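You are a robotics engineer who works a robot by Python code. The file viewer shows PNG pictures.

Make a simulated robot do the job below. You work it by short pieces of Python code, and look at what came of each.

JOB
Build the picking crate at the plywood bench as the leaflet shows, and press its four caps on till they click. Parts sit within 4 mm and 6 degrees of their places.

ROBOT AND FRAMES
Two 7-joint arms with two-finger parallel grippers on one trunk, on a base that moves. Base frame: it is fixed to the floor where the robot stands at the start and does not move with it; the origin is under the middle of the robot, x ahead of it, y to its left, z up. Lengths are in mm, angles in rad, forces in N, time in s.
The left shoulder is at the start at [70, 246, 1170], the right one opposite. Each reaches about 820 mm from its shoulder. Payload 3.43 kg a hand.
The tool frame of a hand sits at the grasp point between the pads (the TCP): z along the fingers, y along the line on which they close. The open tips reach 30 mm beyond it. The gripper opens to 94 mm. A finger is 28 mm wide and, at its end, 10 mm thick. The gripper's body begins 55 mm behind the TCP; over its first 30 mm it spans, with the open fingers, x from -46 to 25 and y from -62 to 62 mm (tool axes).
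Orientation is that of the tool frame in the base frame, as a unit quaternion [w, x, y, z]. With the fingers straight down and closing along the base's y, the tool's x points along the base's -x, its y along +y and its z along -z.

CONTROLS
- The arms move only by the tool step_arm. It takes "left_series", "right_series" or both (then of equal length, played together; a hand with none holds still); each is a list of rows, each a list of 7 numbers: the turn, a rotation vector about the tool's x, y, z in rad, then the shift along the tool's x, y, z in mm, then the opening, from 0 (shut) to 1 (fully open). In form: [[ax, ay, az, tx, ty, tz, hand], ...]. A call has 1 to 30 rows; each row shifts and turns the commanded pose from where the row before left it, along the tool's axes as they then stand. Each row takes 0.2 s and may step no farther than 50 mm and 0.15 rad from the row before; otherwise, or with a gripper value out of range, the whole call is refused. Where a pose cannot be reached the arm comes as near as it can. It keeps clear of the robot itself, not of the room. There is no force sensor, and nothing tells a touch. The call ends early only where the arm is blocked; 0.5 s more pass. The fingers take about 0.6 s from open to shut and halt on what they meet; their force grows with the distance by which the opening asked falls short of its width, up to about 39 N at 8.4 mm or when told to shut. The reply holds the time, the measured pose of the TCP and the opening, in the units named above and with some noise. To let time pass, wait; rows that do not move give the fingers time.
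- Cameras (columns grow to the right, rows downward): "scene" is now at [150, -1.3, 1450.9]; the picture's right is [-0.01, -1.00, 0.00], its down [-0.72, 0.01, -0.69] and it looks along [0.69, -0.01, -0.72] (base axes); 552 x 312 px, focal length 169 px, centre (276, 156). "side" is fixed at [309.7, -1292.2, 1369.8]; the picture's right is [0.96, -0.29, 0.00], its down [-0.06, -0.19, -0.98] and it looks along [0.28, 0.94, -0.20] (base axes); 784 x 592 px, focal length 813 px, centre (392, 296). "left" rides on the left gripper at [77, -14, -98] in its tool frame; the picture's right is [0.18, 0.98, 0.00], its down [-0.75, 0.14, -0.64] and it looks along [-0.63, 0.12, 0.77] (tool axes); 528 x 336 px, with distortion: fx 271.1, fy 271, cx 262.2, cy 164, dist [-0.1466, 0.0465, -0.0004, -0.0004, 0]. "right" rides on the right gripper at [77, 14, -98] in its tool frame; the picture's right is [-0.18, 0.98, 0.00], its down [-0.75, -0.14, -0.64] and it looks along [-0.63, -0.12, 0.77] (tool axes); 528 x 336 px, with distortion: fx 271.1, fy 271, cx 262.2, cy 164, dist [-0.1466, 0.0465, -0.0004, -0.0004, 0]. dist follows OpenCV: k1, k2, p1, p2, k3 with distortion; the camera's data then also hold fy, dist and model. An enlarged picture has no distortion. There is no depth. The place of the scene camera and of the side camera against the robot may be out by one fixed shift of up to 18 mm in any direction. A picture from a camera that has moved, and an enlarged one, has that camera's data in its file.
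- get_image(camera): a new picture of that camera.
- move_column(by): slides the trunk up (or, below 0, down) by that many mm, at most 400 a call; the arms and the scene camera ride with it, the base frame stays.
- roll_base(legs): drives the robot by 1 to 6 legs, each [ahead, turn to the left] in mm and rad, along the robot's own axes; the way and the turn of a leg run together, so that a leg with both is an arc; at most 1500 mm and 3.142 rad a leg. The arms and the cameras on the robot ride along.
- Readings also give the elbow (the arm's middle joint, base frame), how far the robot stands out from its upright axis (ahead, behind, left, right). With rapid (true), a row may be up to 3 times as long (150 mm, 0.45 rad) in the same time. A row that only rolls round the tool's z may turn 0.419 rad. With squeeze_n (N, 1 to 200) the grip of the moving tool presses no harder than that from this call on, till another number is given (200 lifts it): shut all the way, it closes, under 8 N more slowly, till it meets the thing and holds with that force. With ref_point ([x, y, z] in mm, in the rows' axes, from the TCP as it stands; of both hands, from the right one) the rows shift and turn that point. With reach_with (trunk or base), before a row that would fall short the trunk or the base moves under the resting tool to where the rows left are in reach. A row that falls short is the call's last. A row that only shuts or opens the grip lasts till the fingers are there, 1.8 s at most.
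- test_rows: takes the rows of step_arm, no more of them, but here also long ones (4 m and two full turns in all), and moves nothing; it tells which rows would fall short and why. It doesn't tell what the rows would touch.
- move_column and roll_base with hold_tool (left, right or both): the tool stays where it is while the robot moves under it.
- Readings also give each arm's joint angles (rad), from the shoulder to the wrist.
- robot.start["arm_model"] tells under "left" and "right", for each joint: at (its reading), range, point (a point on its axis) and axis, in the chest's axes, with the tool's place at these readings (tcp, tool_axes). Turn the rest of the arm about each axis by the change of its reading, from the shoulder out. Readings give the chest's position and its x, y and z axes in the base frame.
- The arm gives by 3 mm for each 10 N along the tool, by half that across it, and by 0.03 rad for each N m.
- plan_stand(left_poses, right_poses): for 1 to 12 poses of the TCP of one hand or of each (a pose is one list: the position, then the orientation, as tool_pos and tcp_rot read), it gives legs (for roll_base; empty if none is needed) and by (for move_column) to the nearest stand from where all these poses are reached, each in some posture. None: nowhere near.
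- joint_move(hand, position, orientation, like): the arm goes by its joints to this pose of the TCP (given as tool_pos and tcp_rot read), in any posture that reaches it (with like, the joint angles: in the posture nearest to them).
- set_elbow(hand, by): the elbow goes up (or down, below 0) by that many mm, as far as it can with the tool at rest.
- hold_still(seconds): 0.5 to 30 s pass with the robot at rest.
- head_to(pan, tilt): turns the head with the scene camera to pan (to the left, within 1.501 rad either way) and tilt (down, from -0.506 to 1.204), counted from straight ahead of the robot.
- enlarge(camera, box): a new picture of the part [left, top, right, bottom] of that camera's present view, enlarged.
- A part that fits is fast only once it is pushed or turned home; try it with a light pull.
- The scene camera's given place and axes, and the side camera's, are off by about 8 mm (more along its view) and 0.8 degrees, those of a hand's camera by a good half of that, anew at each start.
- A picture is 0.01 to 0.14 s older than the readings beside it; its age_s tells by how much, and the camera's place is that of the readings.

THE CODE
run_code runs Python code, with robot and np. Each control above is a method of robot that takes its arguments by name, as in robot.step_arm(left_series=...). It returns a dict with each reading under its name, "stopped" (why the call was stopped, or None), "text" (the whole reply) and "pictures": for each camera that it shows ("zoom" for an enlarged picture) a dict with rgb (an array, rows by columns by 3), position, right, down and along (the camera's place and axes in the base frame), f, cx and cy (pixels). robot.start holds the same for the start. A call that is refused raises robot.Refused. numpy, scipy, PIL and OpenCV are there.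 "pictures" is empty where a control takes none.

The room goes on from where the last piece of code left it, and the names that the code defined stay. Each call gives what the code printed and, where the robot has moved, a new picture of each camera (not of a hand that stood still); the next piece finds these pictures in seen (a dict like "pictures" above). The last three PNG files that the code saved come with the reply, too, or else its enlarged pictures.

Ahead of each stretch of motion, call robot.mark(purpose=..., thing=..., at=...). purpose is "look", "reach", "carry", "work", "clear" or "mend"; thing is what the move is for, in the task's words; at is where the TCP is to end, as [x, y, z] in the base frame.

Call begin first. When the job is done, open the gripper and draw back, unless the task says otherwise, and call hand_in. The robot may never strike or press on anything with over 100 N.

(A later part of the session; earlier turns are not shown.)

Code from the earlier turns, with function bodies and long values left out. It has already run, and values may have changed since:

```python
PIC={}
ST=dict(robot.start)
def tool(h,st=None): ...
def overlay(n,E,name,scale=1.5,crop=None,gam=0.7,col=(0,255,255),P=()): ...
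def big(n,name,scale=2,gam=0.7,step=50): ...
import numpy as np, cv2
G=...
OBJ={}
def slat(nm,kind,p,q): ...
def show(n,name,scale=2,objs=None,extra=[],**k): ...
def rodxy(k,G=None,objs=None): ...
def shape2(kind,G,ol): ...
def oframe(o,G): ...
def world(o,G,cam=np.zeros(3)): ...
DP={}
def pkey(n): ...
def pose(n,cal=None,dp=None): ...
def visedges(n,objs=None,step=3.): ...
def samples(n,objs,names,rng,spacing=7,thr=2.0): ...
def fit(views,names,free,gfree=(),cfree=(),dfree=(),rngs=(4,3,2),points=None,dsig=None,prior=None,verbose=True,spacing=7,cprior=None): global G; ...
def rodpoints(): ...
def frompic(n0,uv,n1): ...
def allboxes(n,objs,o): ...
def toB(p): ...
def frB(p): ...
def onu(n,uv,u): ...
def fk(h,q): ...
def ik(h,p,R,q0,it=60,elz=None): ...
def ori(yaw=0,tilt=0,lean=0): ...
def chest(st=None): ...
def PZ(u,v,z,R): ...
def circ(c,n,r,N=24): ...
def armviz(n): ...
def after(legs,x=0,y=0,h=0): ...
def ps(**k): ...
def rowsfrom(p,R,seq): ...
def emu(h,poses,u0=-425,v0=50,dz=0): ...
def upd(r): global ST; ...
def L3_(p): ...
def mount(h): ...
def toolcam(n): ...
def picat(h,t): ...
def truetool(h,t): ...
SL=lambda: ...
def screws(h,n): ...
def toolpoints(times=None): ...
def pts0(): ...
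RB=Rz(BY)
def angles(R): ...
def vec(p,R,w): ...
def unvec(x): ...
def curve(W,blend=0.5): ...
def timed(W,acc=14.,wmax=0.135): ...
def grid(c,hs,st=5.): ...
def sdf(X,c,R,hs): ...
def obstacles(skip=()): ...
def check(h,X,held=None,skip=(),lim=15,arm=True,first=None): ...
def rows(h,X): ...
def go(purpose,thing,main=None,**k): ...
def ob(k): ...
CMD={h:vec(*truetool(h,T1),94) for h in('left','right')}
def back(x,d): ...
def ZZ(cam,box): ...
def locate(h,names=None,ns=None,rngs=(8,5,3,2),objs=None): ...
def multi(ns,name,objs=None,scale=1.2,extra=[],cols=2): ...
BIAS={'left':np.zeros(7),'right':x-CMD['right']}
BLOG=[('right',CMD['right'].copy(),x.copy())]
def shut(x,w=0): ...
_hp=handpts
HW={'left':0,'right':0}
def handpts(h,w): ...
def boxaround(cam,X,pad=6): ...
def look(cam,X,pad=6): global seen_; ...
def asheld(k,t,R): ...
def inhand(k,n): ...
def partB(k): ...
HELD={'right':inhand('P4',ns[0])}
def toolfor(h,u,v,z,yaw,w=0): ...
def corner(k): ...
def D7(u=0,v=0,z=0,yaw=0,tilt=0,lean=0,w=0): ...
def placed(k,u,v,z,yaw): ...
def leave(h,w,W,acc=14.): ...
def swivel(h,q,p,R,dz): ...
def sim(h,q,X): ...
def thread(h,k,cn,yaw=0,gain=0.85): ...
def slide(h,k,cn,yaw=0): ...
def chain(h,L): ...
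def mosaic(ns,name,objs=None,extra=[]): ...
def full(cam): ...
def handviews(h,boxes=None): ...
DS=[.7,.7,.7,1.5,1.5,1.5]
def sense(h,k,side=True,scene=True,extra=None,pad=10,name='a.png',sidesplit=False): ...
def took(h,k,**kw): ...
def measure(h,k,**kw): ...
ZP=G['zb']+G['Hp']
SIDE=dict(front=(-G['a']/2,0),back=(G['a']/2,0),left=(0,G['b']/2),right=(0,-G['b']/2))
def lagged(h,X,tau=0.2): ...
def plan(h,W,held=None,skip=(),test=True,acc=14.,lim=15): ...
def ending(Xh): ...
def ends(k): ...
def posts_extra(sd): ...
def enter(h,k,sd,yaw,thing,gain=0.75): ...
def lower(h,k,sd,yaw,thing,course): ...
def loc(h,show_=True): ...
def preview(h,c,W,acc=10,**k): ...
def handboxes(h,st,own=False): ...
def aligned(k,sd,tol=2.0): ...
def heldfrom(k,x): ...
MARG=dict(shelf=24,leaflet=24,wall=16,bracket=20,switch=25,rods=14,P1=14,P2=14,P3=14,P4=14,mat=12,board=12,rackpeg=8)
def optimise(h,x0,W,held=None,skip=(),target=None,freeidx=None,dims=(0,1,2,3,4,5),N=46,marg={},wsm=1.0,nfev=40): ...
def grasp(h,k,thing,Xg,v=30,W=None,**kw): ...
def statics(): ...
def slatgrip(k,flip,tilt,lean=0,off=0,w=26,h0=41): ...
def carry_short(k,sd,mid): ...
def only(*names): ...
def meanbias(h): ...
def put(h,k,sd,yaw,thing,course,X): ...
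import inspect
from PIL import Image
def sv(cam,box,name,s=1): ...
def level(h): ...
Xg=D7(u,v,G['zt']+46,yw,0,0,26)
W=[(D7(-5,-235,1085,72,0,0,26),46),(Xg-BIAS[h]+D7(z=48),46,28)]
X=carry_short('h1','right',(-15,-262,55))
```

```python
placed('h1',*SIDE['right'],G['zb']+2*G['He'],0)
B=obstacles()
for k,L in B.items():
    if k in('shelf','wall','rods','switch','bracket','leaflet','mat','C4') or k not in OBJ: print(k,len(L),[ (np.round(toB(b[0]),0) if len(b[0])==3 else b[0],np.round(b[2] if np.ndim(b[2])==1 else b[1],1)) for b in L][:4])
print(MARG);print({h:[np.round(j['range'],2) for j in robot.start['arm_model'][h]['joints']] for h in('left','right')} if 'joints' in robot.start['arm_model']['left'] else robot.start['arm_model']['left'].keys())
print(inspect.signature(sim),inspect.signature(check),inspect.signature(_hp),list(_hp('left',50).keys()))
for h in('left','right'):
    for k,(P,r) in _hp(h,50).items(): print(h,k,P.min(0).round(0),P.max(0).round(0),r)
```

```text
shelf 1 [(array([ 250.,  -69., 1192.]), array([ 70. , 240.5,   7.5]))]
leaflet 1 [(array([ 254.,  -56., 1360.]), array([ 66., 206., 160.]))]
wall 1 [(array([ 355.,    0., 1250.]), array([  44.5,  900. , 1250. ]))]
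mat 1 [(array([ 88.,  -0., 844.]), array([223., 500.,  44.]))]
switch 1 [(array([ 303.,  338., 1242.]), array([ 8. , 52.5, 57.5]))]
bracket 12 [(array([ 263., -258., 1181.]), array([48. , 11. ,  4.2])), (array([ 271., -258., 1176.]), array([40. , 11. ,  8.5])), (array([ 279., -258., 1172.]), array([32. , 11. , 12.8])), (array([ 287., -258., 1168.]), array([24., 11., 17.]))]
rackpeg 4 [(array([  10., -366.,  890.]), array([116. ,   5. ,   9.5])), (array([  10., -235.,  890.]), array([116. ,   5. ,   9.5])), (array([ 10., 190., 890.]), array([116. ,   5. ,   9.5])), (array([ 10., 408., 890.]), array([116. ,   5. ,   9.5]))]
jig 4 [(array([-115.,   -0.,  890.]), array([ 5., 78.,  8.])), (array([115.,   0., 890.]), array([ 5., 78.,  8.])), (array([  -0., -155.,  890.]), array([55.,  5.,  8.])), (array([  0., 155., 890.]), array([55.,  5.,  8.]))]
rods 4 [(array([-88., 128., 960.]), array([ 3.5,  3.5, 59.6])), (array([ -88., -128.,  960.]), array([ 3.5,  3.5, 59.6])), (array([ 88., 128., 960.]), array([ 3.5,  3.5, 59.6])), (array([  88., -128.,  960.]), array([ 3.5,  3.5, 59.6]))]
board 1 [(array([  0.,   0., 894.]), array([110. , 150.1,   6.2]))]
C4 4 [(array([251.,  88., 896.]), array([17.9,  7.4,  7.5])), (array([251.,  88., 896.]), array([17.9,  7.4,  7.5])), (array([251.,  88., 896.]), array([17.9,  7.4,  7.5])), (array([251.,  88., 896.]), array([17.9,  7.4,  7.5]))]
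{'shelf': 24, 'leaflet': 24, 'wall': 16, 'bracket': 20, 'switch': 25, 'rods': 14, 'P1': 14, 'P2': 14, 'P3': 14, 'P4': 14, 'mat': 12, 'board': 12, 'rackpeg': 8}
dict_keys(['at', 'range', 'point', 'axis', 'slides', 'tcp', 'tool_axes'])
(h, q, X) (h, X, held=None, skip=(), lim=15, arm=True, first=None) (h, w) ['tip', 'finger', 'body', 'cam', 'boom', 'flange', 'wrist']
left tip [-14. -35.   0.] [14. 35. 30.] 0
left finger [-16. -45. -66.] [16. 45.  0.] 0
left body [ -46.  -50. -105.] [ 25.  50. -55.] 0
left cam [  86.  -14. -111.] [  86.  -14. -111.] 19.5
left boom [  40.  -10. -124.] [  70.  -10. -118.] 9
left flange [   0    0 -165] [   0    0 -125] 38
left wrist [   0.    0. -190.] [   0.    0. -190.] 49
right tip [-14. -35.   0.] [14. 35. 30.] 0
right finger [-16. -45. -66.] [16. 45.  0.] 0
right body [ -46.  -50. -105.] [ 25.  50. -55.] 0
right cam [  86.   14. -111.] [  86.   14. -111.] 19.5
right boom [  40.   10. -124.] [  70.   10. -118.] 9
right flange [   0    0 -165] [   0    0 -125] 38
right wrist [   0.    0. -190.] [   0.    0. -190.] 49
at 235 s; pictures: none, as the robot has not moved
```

```python
print(np.round(robot.start['arm_model']['left']['range'],2))
def capgrip(u,v,zb,yaw,tilt,w=52,gap=2.0):
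    """tool state for an upright cap whose foot is at (u,v,zb): lowest finger corner gap above the foot"""
    x=D7(u,v,0,yaw,tilt,0,w);R=unvec(x)[1];t=np.radians(abs(tilt));s=np.sign(tilt)
    xo=s*min(6.0,abs(tilt)*0.35)        # cap axis crosses the tip edge this far toward its lower corner
    tip=frB([u,v,zb+gap+(13-abs(xo))*np.sin(t)])
    p=tip-R@np.array([xo,0,30.]);return vec(p,R,w),('cap',R.T@(frB([u,v,zb])-p),R.T@RB)
for cn,yaw,tl in [('FL',-90,0),('BL',-90,0),('BL',-60,15),('BR',-90,0),('BR',-90,10),('BR',-90,15),('BR',-60,15),('FR',-90,10),('FR',-90,15),('FR',-90,20),('FR',-120,15),('FR',-120,10)]:
    u,v=corner(cn)[:2];x,_=capgrip(u,v,ZP,yaw,tl,w=40)
    print(cn,yaw,tl,end=' ');o=chain('left',[D7(60,250,1100,-90,tl,0,40),D7(u,v,1100,yaw,tl,0,40),x-D7(z=15)]);print('      q',np.round(o[-1][0],2),check('left',np.array([x+D7(z=30),x]),None,(),30,arm=False))
```

```text
[[-1.15  2.97]
 [-0.4   2.57]
 [-2.57  2.57]
 [ 0.03  2.51]
 [-2.86  2.86]
 [-2.86  2.86]
 [-3.    3.  ]]
FL -90 0 6 every row is in reach | my ik 0.0
      q [ 2.43  0.49  0.97  2.25 -0.65 -1.26  0.13] tip-h2 2.2@2.0, tip-P1 4.5@2.0, tip-L3 16.3@2.0, tip-rods 16.5@2.0, finger-rods 27.2@2.0
BL -90 0 5 every row is in reach | my ik 0.1
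      q [ 2.16  0.33  0.96  1.58 -0.56 -1.46 -0.2 ] tip-h2 2.2@2.0, tip-P3 4.5@2.0, tip-L2 16.3@2.0, tip-rods 16.5@2.0, finger-rods 27.2@2.0
BL -60 15 5 every row is in reach | my ik 0.1
      q [ 2.26  0.46  0.87  1.76 -0.67 -1.07  0.16] tip-h2 2.0@2.0, tip-P3 2.2@2.0, tip-L2 10.1@2.0, tip-rods 15.2@2.0, finger-rods 28.0@2.0
BR -90 0 8 left hand would fall short: row 7, 8 (row 7: the arm would meet the robot's body; short by 46.0 mm and 0.0 rad; no clear posture reaches the last pose from here; it does with the base 200.0 mm ahead and 0.0 to the left; it does with the tool turned by [-0.524, -0.07, 0.0] rad about the base axes; with reach_with the robot looks for a place from which the rows are in reach) | my ik 30.7
      q [ 1.64 -0.39  1.63  0.64 -0.91 -1.99  0.16] tip-h1 2.2@2.0, tip-P4 4.5@2.0, tip-L2 10.5@0.7, tip-rods 16.5@2.0, finger-P3 18.8@0.3, tip-P3 19.8@0.3, finger-rods 27.2@2.0
BR -90 10 8 every row is in reach | my ik 0.0
      q [ 1.81 -0.32  1.32  0.8  -0.61 -1.62 -0.04] tip-h1 3.4@2.0, tip-P4 4.4@2.0, tip-L2 10.5@0.7, tip-rods 16.5@2.0, tip-P3 18.7@0.3, finger-P3 19.4@0.3, finger-rods 28.2@2.0
BR -90 15 8 every row is in reach | my ik 0.1
      q [ 1.95 -0.29  1.09  0.91 -0.37 -1.37 -0.21] tip-h1 3.1@2.0, tip-P4 4.4@2.0, tip-L2 10.4@0.7, tip-rods 16.5@2.0, tip-P3 18.1@0.3, finger-P3 19.8@0.3, finger-rods 28.3@2.0
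BR -60 15 8 left hand would fall short: row 7, 8 (row 7: the arm would meet the other arm; short by 35.0 mm and 0.052 rad; no clear posture reaches the last pose from here; it does with the base 200.0 mm ahead and 0.0 to the left; it does with the tool turned by [-0.209, -0.157, 0.0] rad about the base axes; with reach_with the robot looks for a place from which the rows are in reach) | my ik 0.1
      q [ 2.09 -0.32  0.98  1.03 -0.4  -1.19  0.32] tip-h1 2.0@2.0, tip-P4 2.2@2.0, tip-L2 5.5@0.7, tip-rods 15.2@2.0, tip-P3 22.4@0.3, finger-P3 24.0@0.3, tip-h2 24.6@0.3, finger-h2 25.1@0.3, tip-g2 25.4@0.3, finger-rods 28.0@2.0
FR -90 10 8 left hand would fall short: row 7, 8 (row 7: the arm would meet the other arm; short by 52.0 mm and 0.0 rad; another posture of the arm reaches the last pose; with reach_with the robot looks for a place from which the rows are in reach) | my ik 0.1
      q [ 2.29 -0.22  1.17  1.59 -0.47 -1.1   0.17] tip-h1 3.4@2.0, tip-P2 4.4@2.0, tip-L3 15.1@0.7, tip-rods 16.5@2.0, finger-P3 27.0@0.3, finger-rods 28.2@2.0
FR -90 15 8 left hand would fall short: row 7, 8 (row 7: the arm would meet the other arm; short by 41.0 mm and 0.0 rad; another posture of the arm reaches the last pose; with reach_with the robot looks for a place from which the rows are in reach) | my ik 0.1
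      q [ 2.28 -0.17  1.17  1.66 -0.53 -0.98  0.14] tip-h1 3.1@2.0, tip-P2 4.4@2.0, tip-L3 15.0@0.7, tip-rods 16.5@2.0, finger-P3 27.2@0.3, finger-rods 28.3@2.0
FR -90 20 8 left hand would fall short: row 7, 8 (row 7: the arm would meet the other arm; short by 31.0 mm and 0.0 rad; another posture of the arm reaches the last pose; with reach_with the robot looks for a place from which the rows are in reach) | my ik 0.1
      q [ 2.28 -0.11  1.16  1.73 -0.58 -0.86  0.11] tip-h1 3.2@2.0, tip-P2 4.3@2.0, tip-L3 15.0@0.7, tip-rods 16.5@2.0, finger-P3 27.7@0.3, finger-rods 28.6@2.0, finger-P2 29.9@2.0
FR -120 15 8 left hand would fall short: row 7, 8 (row 7: the arm would meet the other arm; short by 65.0 mm and 0.087 rad; the last pose is in reach with the trunk moved by -250.0 mm; with reach_with the robot looks for a place from which the rows are in reach) | my ik 0.1
      q [ 2.12 -0.14  1.25  1.55 -0.48 -1.2  -0.36] tip-h1 2.0@2.0, tip-P2 2.2@2.0, tip-L3 9.4@2.0, tip-rods 15.2@2.0, tip-h2 24.5@0.3, finger-h2 25.1@0.3, finger-P3 25.1@0.3, tip-g2 25.3@0.3, finger-rods 28.0@2.0
FR -120 10 8 left hand would fall short: row 7, 8 (row 7: the arm would meet the other arm; short by 73.0 mm and 0.087 rad; the last pose is in reach with the trunk moved by -250.0 mm; with reach_with the robot looks for a place from which the rows are in reach) | my ik 0.1
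      q [ 2.14 -0.2   1.24  1.52 -0.48 -1.27 -0.3 ] tip-h1 2.0@2.0, tip-P2 2.5@2.0, tip-L3 8.5@2.0, tip-rods 15.2@2.0, finger-h2 24.8@0.3, tip-h2 25.1@0.3, finger-P3 25.1@0.3, tip-g2 25.7@0.3, finger-rods 27.8@2.0
at 235 s; pictures: scene, side
```

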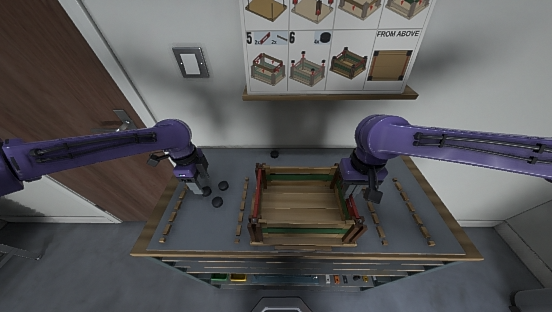

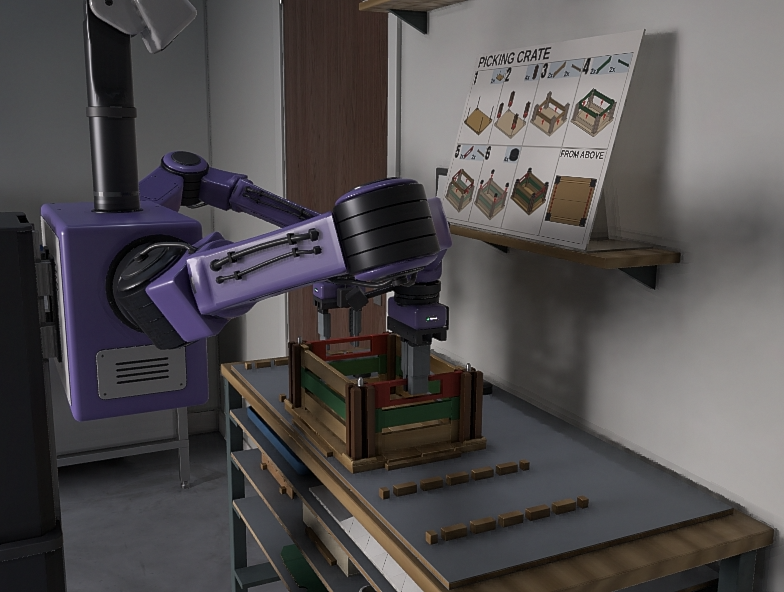

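```python
h='right';c=shut(CMD[h],24)
W=[(c+D7(z=62),35,25),(D7(10,-370,1150,0,0,0,60),46)]
X=leave(h,24,W);print(check(h,X[1:],None,(),30))
o=sim(h,ST['right_joint angles'],X);print([np.round(a,1) for a in o[-1]])
go('clear','red handle',right=X)
for cn,yaw,tl in [('BR',-90,10),('BR',-90,15),('BR',-75,15),('FR',-90,5),('FR',-90,10),('FR',-90,15),('FR',-90,20),('FR',-75,15)]:
    u,v=corner(cn)[:2];x,_=capgrip(u,v,ZP,yaw,tl,w=40)
    print(cn,yaw,tl,end=' ');o=chain('left',[D7(30,250,1090,-90,tl,0,40),D7(u,v,1090,yaw,tl,0,40),x-D7(z=15)]);print('      q',np.round(o[-1][0],2))
```

```text
right 12 rows: tip-h1 6.9@0.0, finger-h1 11.0@0.0 | ik err 0.1 q_end [ 2.52  1.38  1.01  1.79 -0.39 -2.44  1.36]
   every row is in reach
tip-h1 -2.6@0.0, finger-h1 8.6@0.0, tip-g1 20.1@0.0 | ik err 0.1 q_end [ 2.52  1.38  1.01  1.79 -0.39 -2.44  1.36]
[array([ 2.5,  1.4,  1. ,  1.8, -0.4, -2.4,  1.4]), np.float64(0.0), array([-289. , -471.9, 1226. ])]
right t 238.1 cmd [  10. -370. 1150.    0.    0.    0.   60.] read-cmd [ 1.97  3.41  1.4  -0.19 -0.22 -0.13] w 59.5 q [2.562, 1.367, 0.96, 1.784, -0.38, -2.424, 1.349] elbow [-289. -471. 1232.] chest z 1168.2
BR -90 10 8 every row is in reach | my ik 0.0
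      q [ 1.8  -0.33  1.34  0.78 -0.62 -1.63 -0.04]
BR -90 15 8 every row is in reach | my ik 0.0
      q [ 1.95 -0.3   1.1   0.89 -0.38 -1.38 -0.2 ]
BR -75 15 8 every row is in reach | my ik 0.0
      q [ 2.01 -0.29  1.05  0.97 -0.4  -1.28  0.06]
FR -90 5 8 every row is in reach | my ik 0.1
      q [ 2.28 -0.28  1.18  1.51 -0.41 -1.24  0.21]
FR -90 10 8 every row is in reach | my ik 0.0
      q [ 2.28 -0.22  1.18  1.58 -0.47 -1.12  0.18]
FR -90 15 8 every row is in reach | my ik 0.0
      q [ 2.27 -0.16  1.18  1.65 -0.53 -1.    0.15]
FR -90 20 8 every row is in reach | my ik 0.1
      q [ 2.27 -0.11  1.17  1.72 -0.59 -0.87  0.12]
FR -75 15 8 every row is in reach | my ik 0.0
      q [ 2.37 -0.2   1.14  1.68 -0.53 -0.93  0.41]
at 238 s; pictures: scene, right, side
```

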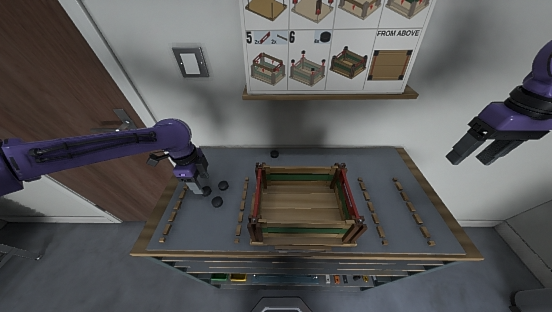

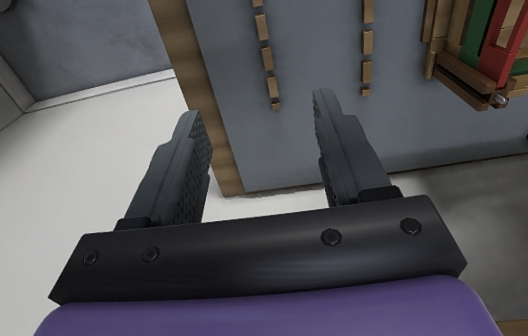

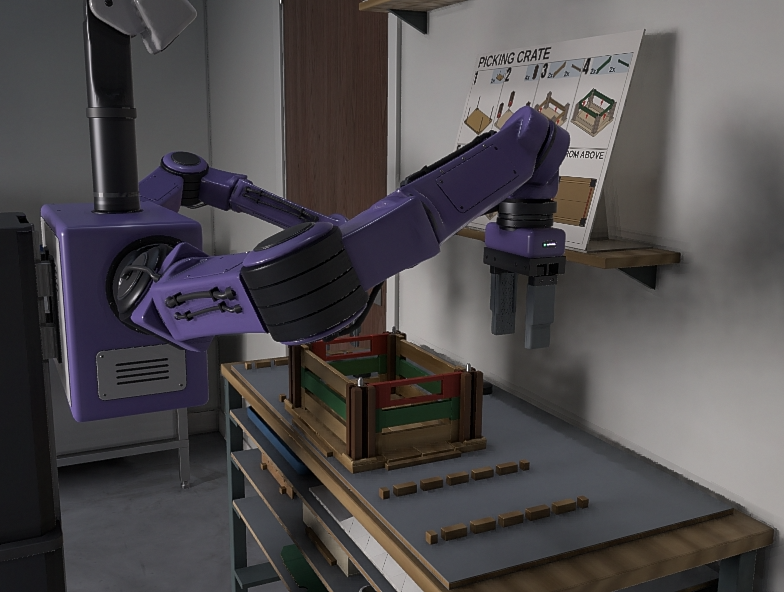

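```python
def P3_(u,v,z): return frB([u,v,z])
def around(u,v,z0,z1,r=26): return np.array([frB([u+a,v+b,z]) for a in(-r,r) for b in(-r,r) for z in(z0,z1)])
def circ(u,v,z,r,n=24):
    t=np.linspace(0,2*np.pi,n+1);P=np.array([frB([u+r*np.cos(a),v+r*np.sin(a),z]) for a in t]);return [np.array([P[i],P[i+1]]) for i in range(n)]
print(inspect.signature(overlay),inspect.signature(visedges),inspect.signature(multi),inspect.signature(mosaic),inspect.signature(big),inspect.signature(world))
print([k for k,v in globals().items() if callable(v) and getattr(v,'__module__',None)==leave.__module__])
u,v=corner('FR')[:2]
n1=look('side',around(u,v,1000,1030,22),2);n2=ZZ('left',[225,55,325,135]);
Image.fromarray(PIC[n1]['rgb']).save('a.png');Image.fromarray(PIC[n2]['rgb']).resize((1056,672),Image.LANCZOS).save('b.png')
u,v,_=ob('C4');n3=look('scene',around(u,v,888,905,22),1);Image.fromarray(PIC[n3]['rgb']).resize((1104,624),Image.LANCZOS).save('c.png')
print(PIC[n1]['f'],PIC[n1]['rgb'].shape)
```

```text
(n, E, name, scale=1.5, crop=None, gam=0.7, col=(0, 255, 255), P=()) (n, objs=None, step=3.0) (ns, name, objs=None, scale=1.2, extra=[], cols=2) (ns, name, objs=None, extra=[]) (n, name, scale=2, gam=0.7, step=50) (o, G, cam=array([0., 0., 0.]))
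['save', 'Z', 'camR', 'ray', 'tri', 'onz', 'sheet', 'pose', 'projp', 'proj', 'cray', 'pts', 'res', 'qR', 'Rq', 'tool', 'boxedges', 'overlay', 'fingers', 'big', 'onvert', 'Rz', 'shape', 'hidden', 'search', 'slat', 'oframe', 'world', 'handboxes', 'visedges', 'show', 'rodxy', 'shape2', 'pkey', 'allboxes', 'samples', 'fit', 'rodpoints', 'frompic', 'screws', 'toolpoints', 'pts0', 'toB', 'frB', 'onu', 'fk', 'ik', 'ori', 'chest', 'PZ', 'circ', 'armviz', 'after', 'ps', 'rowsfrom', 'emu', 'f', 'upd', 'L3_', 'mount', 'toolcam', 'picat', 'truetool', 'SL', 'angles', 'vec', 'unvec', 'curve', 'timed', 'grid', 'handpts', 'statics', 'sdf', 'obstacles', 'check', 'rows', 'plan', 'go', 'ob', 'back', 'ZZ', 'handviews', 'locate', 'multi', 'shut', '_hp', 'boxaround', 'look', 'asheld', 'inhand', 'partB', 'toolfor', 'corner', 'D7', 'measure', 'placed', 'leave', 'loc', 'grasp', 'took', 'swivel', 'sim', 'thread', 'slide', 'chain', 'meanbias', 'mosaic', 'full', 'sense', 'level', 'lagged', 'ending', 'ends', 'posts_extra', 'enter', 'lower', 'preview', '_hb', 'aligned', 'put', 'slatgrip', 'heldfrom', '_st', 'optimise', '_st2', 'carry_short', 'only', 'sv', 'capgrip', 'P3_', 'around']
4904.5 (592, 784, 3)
at 238 s; pictures: a.png, b.png, c.png
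```

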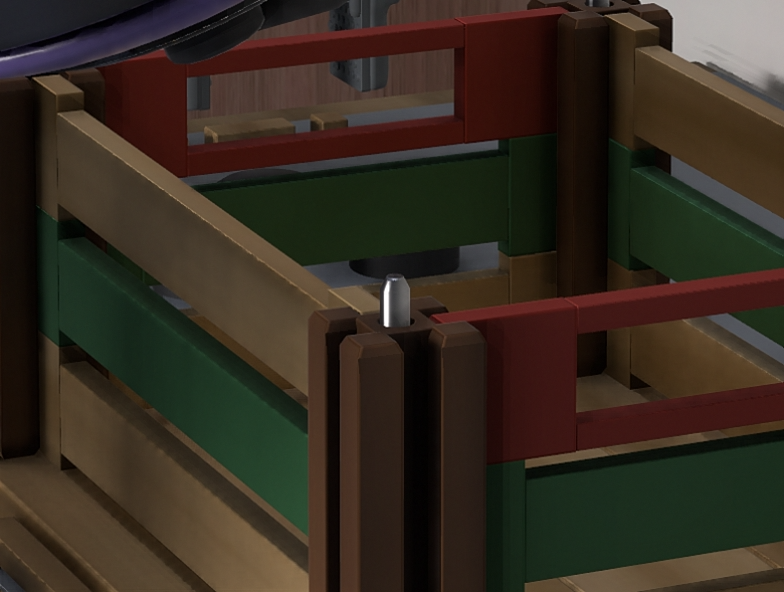

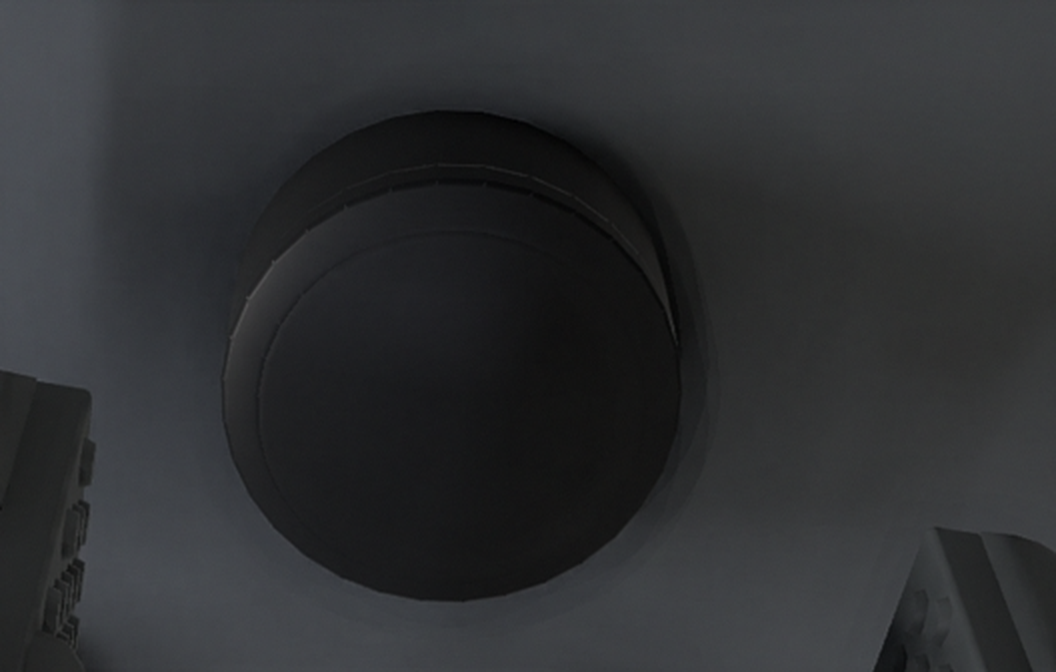

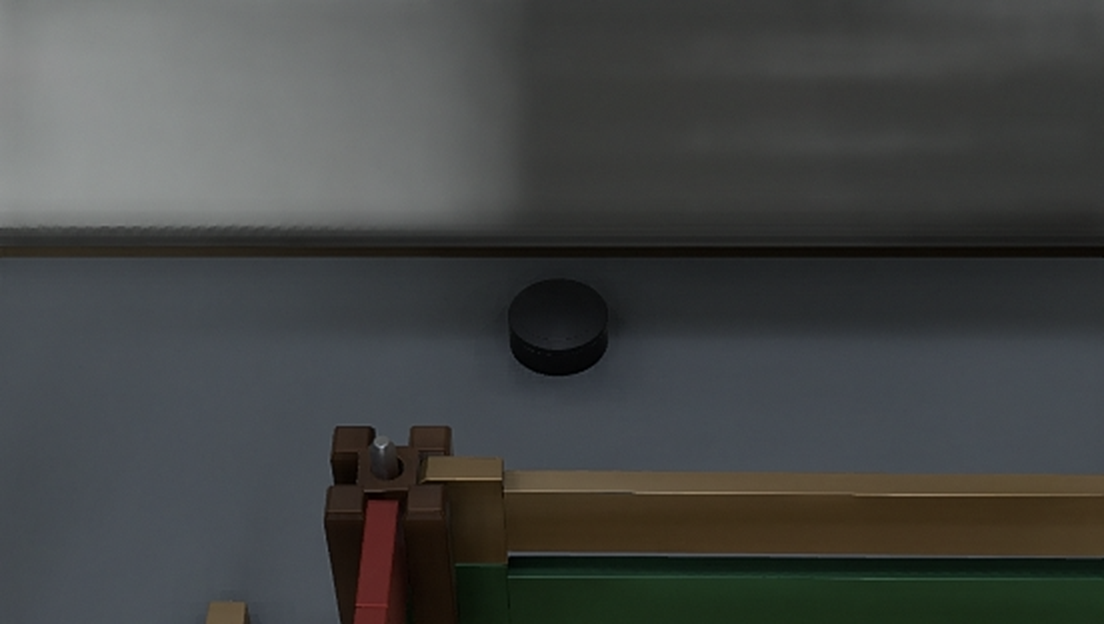

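```python
print(world(OBJ['C1'],G,frB([0,300,1100]))[0].shape)
h='left';nf=full(h);key=pkey(nf);DP.pop(key,None);ns=[ZZ('left',[190,55,350,200]),ZZ('left',[215,55,325,135])]
E=np.vstack([around(*ob(k)[:2],888,905,20) for k in('C1','C2','C3')]);n3=look('scene',E,2)
old={k:np.array(ob(k)) for k in('C1','C2','C3')}
fit([(n,OBJ) for n in [nf]+ns+[n3]],list(OBJ),[OBJ[k] for k in old],dfree=[key,pkey(n3)],rngs=(6,4,2),dsig=DS,spacing=6,verbose=False)
for k in old: print(k,np.round(ob(k),2),np.round(np.array(ob(k))-old[k],2))
x=vec(*toolcam(nf),CMD[h][6]);print('true',x,'bias',x-CMD[h],DP[key],'mean',meanbias(h));multi(ns+[n3],'a.png',scale=1.3)
```

```text
(26, 2, 3)
C1 [ 63.28 331.04  -8.33] [-1.45 -0.11  0.  ]
C2 [ 21.9  278.74  -8.33] [-1.28 -0.19  0.  ]
C3 [ 87.79 273.3   -8.33] [-1.45 -0.   -0.  ]
true [ 64.78 330.83 964.49 -90.23   0.11   0.04  52.  ] bias [ 0.75 -0.09 -2.7  -0.14  0.09  0.06  0.  ] [ 0.03 -0.36  0.43  0.12  0.01  0.  ] mean [ 0.7   0.23  0.85  0.09 -0.03  0.02  0.  ]
at 238 s; pictures: a.png
```

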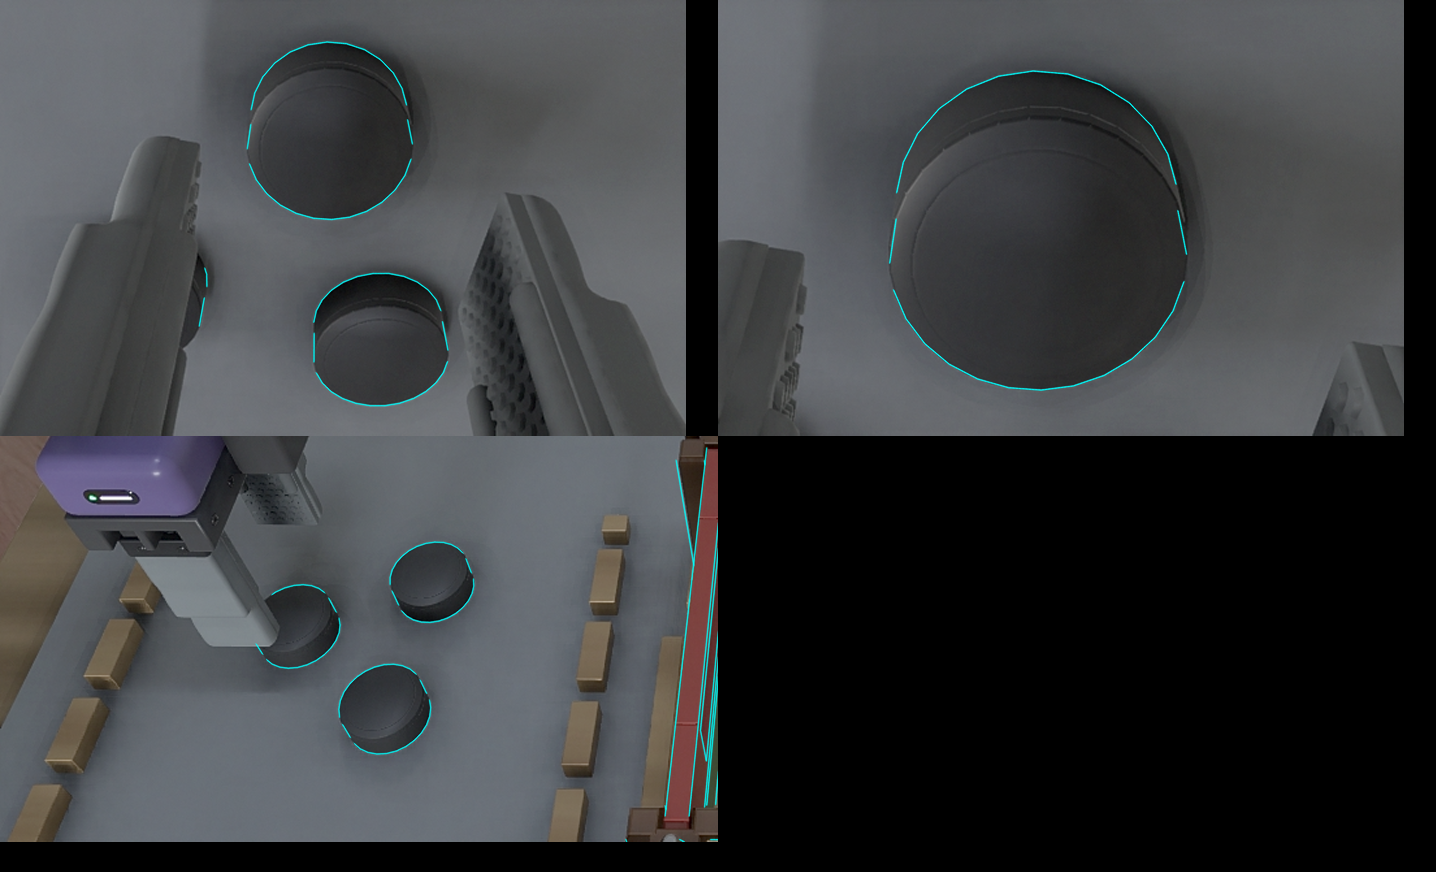

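```python
h='left';u,v,_=ob('C1');Xg,hd=capgrip(u,v,G['zt'],-90,10,w=50,gap=2.0);print(Xg,hd[1])
b=np.array([0.8,0,-1.6,-0.1,0.1,0,0])
X=plan(h,[(Xg-b,18)],acc=8)
go('reach','cap',left=X)
def loccap(h,ks):
    nf=full(h);key=pkey(nf);DP.pop(key,None);ns=handviews(h)
    E=np.vstack([around(*ob(k)[:2],888,905,24) for k in ks]);n3=look('scene',E,4)
    fit([(n,OBJ) for n in [nf]+ns+[n3]],list(OBJ),[],dfree=[key,pkey(n3)],rngs=(6,4,2),dsig=[1.2,1.2,1.2,2.5,2.5,2.5],spacing=6,verbose=False)
    x=vec(*toolcam(nf),CMD[h][6]);BIAS[h]=x-CMD[h];BLOG.append((h,CMD[h].copy(),x.copy()));print('true',x,'bias',BIAS[h],DP[key]);multi([nf,ns[1],n3],'a.png',scale=1.3);return x
x=loccap(h,['C1']);print('off',x-Xg)
```

```text
[ 63.28 332.8  921.84 -90.    10.     0.    50.  ] [ 4.13 -0.   33.59]
left 6 rows: tip-mat 3.4@6.0, tip-C1 5.5@6.0 | ik err 0.0 q_end [ 2.05  1.    0.82  1.81 -0.88 -1.28 -0.62]
   lagged, before the end: tip-C1 12.9@4.0
   every row is in reach
left t 239.8 cmd [ 62.48 332.8  923.44 -89.9    9.9    0.    50.  ] read-cmd [ 2.29 -0.27 -0.14 -0.21  0.11 -0.01] w 50.1 q [2.051, 0.984, 0.808, 1.798, -0.869, -1.269, -0.632] elbow [-198.  532. 1235.] chest z 1168.2
true [ 63.23 332.55 922.89 -90.05  10.05   0.16  50.  ] bias [ 0.75 -0.25 -0.54 -0.15  0.15  0.16  0.  ] [ 0.03 -0.63  0.76  0.71  0.38 -0.55]
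off [-0.05 -0.25  1.06 -0.05  0.05  0.16  0.  ]
at 240 s; pictures: scene, left, side, a.png
```

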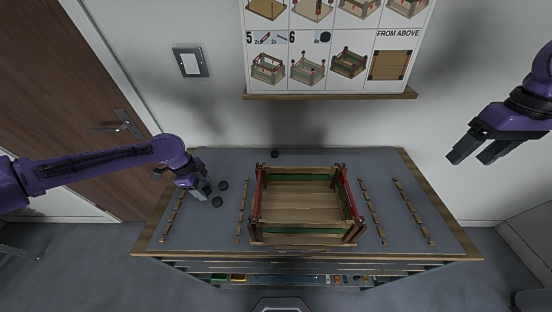

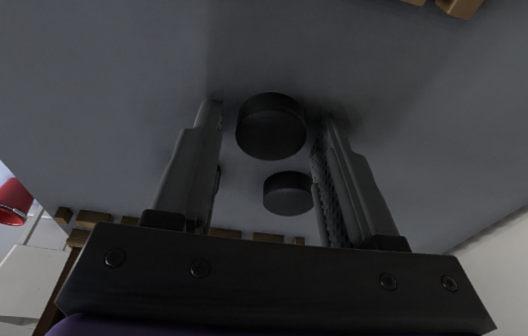

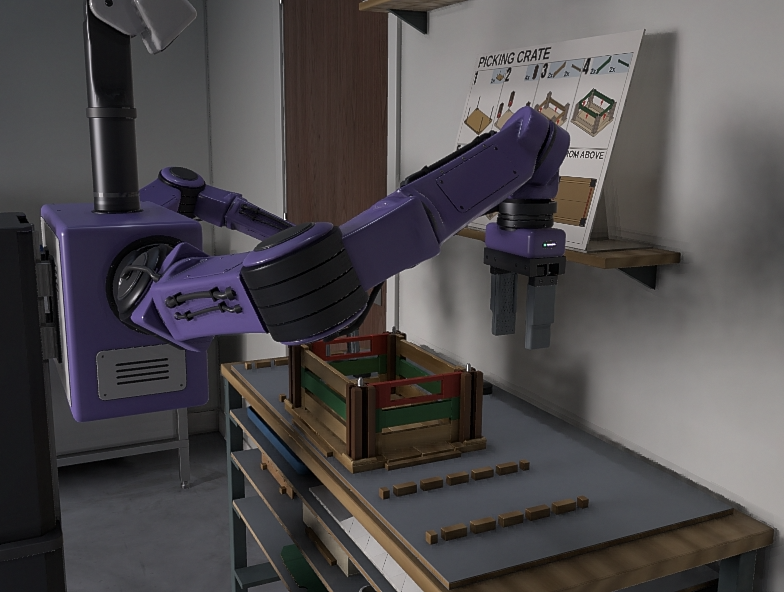

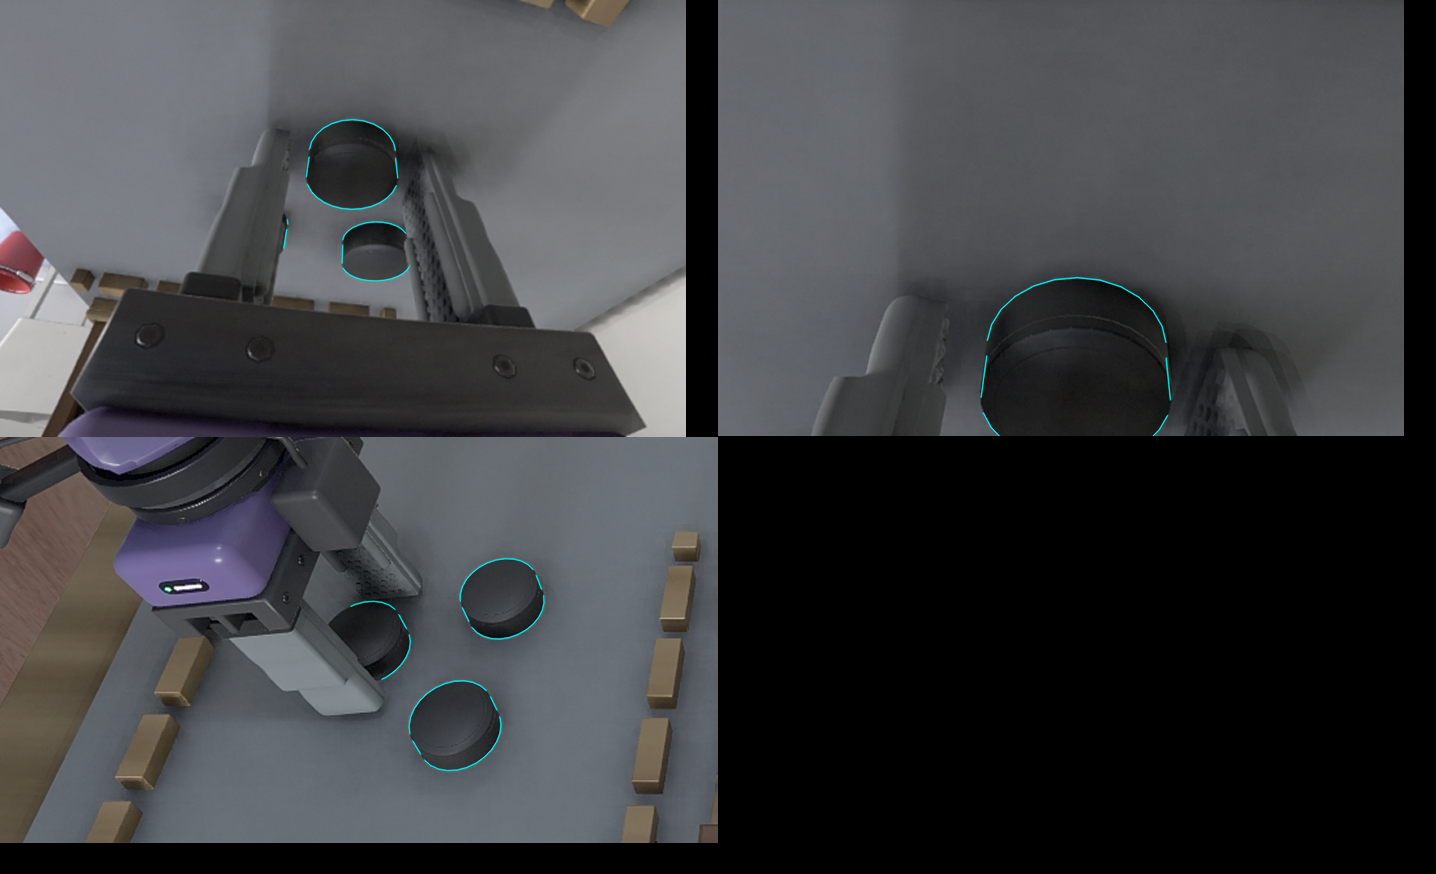

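```python
def capsense(h,k,cn=None,name='a.png',side=True):
    nf=full(h);key=pkey(nf);DP.pop(key,None);ns=[ZZ(h,[170,30,370,175]),ZZ(h,[215,80,330,165])]
    E=world(OBJ[k],G,frB([-400,0,1400]))[0].reshape(-1,3)
    if cn: E=np.vstack([E,around(*corner(cn)[:2],960,1010,30)])
    fx=[look('scene',E,4)];dk=[key,pkey(fx[-1])]
    if side: fx.append(look('side',E,6))
    fit([(n,OBJ) for n in [nf]+fx],list(OBJ),[OBJ[k]],dfree=dk,rngs=(8,5),dsig=[1.2,1.2,1.2,2.5,2.5,2.5],spacing=8,verbose=False)
    fit([(n,OBJ) for n in ns+fx],list(OBJ),[OBJ[k]],dfree=dk,rngs=(5,3,2),dsig=DS,spacing=7,verbose=False)
    H2=inhand(k,ns[0]);x=vec(*toolcam(ns[0]),CMD[h][6]);BIAS[h]=x-CMD[h];BLOG.append((h,CMD[h].copy(),x.copy()));HELD[h]=H2
    p,R=oframe(OBJ[k],G);ax=np.degrees((RB.T@R[:,2])[:2])
    print(k,'foot at',toB(p),'axis lean deg',ax,'| in hand',H2[1],np.degrees(H2[2][:2,2]),'| bias',BIAS[h][:6],'DP',DP[key])
    mosaic([ns[0],ns[1]]+fx,name);return [nf]+ns+fx
h='left';c=CMD[h]-D7(z=1.5)
X=np.array([shut(c,44),shut(c,38),shut(c,0)])
go('reach','cap',left=X);HW[h]=ST['left_gripper_width']
asheld('C1',*oframe(OBJ['C1'],G));print(OBJ['C1']);V=capsense(h,'C1',side=False)
```

```text
left t 240.9 cmd [ 62.48 332.8  921.94 -89.9    9.9    0.     0.  ] read-cmd [ 1.88 -0.31 -0.14 -0.2   0.1   0.15] w 34.8 q [2.046, 0.983, 0.806, 1.796, -0.873, -1.264, -0.634] elbow [-195.  532. 1233.] chest z 1168.2
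{'kind': 'cap', 'T': (array([678.05, 246.91, 888.04]), array([[ 1.,  0.,  0.],
       [-0.,  1.,  0.],
       [ 0.,  0.,  1.]])), 'p': array([0., 0., 0., 0., 0., 0.]), 'sig': array([2.  , 2.  , 2.  , 0.02, 0.02, 0.02])}
C1 foot at [ 62.97 330.5  889.22] axis lean deg [ 0.27 -0.34] | in hand [ 4.31 -0.07 32.03] [-10.23   0.06] | bias [ 0.68 -1.02 -0.43 -0.15  0.04  0.21] DP [-0.07 -0.17  0.08  0.09 -0.01 -0.03]
at 241 s; pictures: scene, left, side, a.png
```

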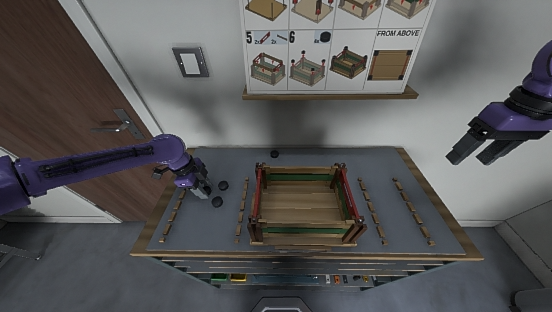

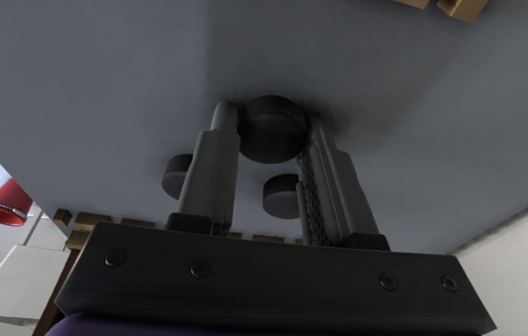

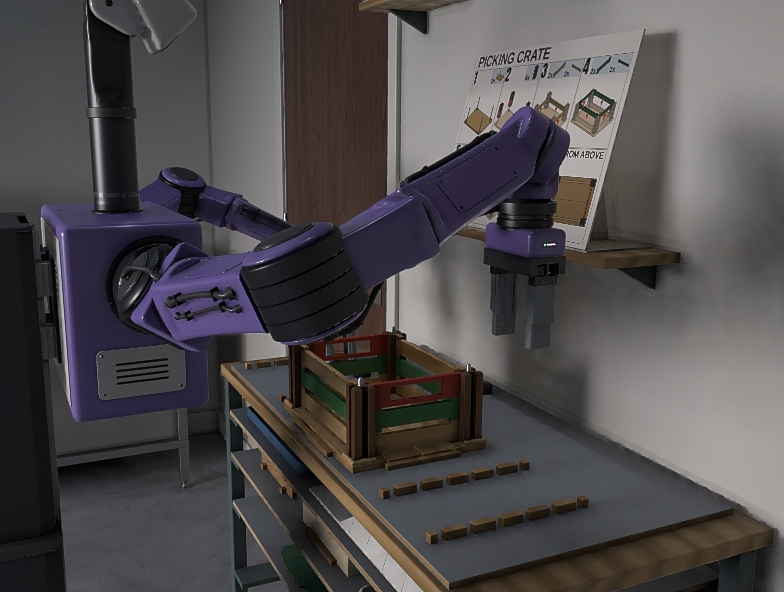

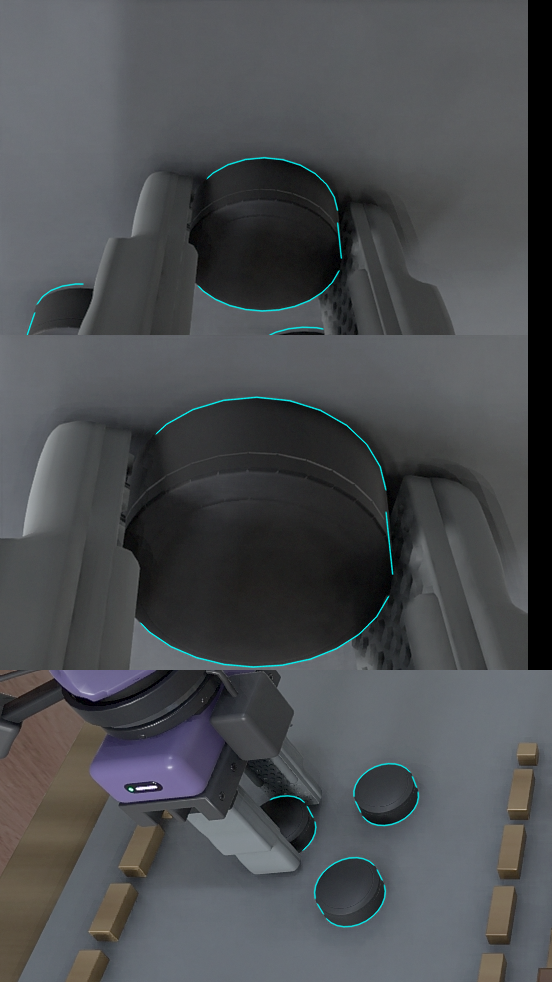

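```python
def capfor(h,cn,z,yaw,w=0,tilt=None):
    k,t,R=HELD[h];a=R[:,2];tl=np.degrees(np.arctan2(-a[0],-a[2])) if tilt is None else tilt
    x=D7(0,0,0,yaw,tl,0,w);Rt=unvec(x)[1];u,v=corner(cn)[:2];return vec(frB([u,v,z])-Rt@t,Rt,w)
h='left';HELD[h]=(HELD[h][0],np.array([3.9,0,32.7]),HELD[h][2])
Xh=capfor(h,'FR',G['zr']+6,-90,tilt=10)-meanbias(h);print(Xh,meanbias(h));c0=CMD[h]
W=[(c0+D7(z=45),35,22),(D7(25,250,Xh[2]+28,-90,10,0,0),46),(Xh+D7(z=22),46,14),(Xh,8)]
X=plan(h,W,held=HELD[h],skip=['C1'],acc=12,lim=28);print(X.round(0))
print(robot.test_rows(left_series=rows(h,np.vstack([X,Xh-D7(z=32)])))['text'])
```

```text
[ -88.75 -126.11 1058.08  -90.      9.98   -0.09    0.  ] [ 0.7  -0.13  0.33 -0.    0.02  0.09  0.  ]
left 18 rows: held-mat 0.9@0.0, tip-mat 1.9@0.0, held-rods 5.7@18.0, tip-rods 15.4@18.0, held-P2 15.9@18.0, held-h1 16.2@18.0, held-L3 16.3@18.0, tip-P2 17.0@18.0, tip-h1 18.1@18.0, tip-C2 18.7@0.0, tip-L3 21.5@18.0, tip-C3 21.8@0.0, held-C3 21.9@0.0, held-C2 25.3@0.0 | ik err 0.0 q_end [ 2.31 -0.19  1.23  1.57 -0.42 -1.2   0.2 ]
   lagged, before the end: held-mat 0.9@0.0, tip-mat 1.9@0.0, tip-C2 18.7@1.7, held-C3 21.7@2.3, tip-C3 21.8@1.7, held-C2 24.8@2.3, held-rods 26.0@16.0
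   every row is in reach
[[  62.  333.  929.  -90.   10.    0.    0.]
 [  62.  333.  948.  -90.   10.    0.    0.]
 [  59.  326.  976.  -90.   10.    0.    0.]
 [  50.  306. 1005.  -90.   10.    0.    0.]
 [  40.  284. 1036.  -90.   10.   -0.    0.]
 [  28.  251. 1058.  -90.   10.   -0.    0.]
 [  14.  210. 1071.  -90.   10.   -0.    0.]
 [   1.  167. 1079.  -90.   10.   -0.    0.]
 [ -13.  123. 1082.  -90.   10.   -0.    0.]
 [ -26.   80. 1083.  -90.   10.   -0.    0.]
 [ -40.   36. 1083.  -90.   10.   -0.    0.]
 [ -53.   -8. 1082.  -90.   10.   -0.    0.]
 [ -66.  -51. 1081.  -90.   10.   -0.    0.]
 [ -77.  -87. 1081.  -90.   10.   -0.    0.]
 [ -84. -112. 1080.  -90.   10.   -0.    0.]
 [ -88. -124. 1075.  -90.   10.   -0.    0.]
 [ -89. -126. 1064.  -90.   10.   -0.    0.]
 [ -89. -126. 1058.  -90.   10.   -0.    0.]]
every row is in reach
at 241 s; pictures: scene, side
```

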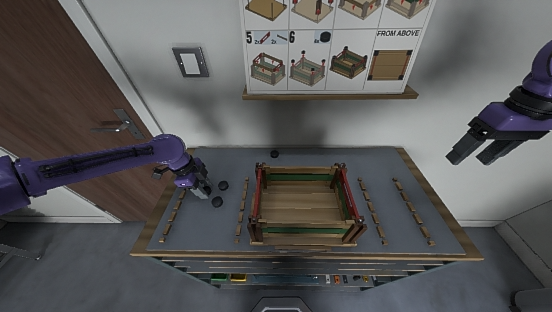

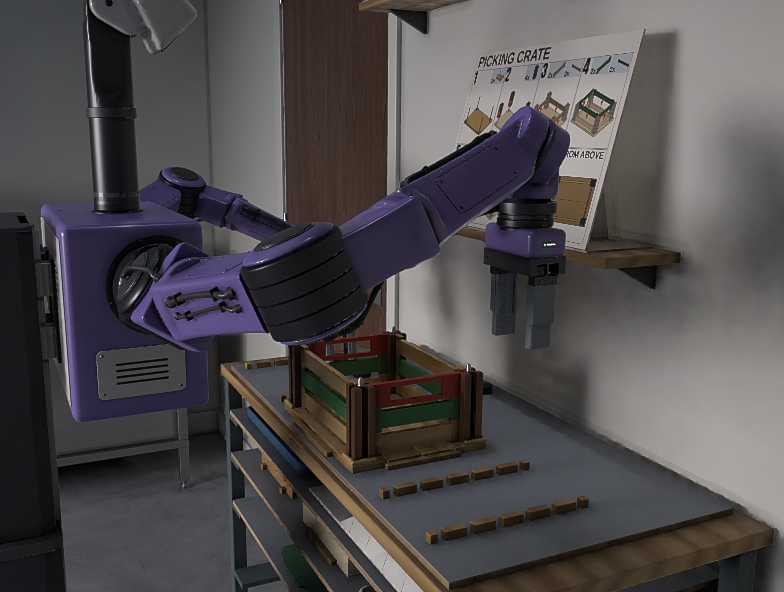

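```python
def capmeasure(h,k,cn,**kw):
    p,R=unvec(CMD[h]+meanbias(h));p1,R1=tool(h);p=(p+p1)/2;_,t,Ro=HELD[h];asheld(k,p+R1@t,R1@Ro);V=capsense(h,k,cn,**kw)
    e=toB(oframe(OBJ[k],G)[0]);print('   off the rod',np.round(e[:2]-corner(cn)[:2],2),'foot over the post',round(e[2]-ZP,2));return V
go('carry','cap',left=X);V=capmeasure('left','C1','FR')
```

```text
left t 245.0 cmd [ -88.75 -126.11 1058.08  -90.      9.98   -0.09    0.  ] read-cmd [ 1.96  0.88  0.82 -0.14 -0.04 -0.18] w 34.8 q [2.311, -0.192, 1.225, 1.567, -0.428, -1.196, 0.194] elbow [-147.  222. 1351.] chest z 1168.7
C1 foot at [ -88.22 -127.25 1026.44] axis lean deg [-0.11 -0.34] | in hand [ 4.36 -0.07 31.97] [-10.3    0.06] | bias [ 0.5   0.13  0.59 -0.09  0.04 -0.08] DP [ 0.76  0.1   0.44  0.25  0.93 -0.64]
   off the rod [-0.17  0.82] foot over the post 17.25
at 245 s; pictures: scene, left, side, a.png
```

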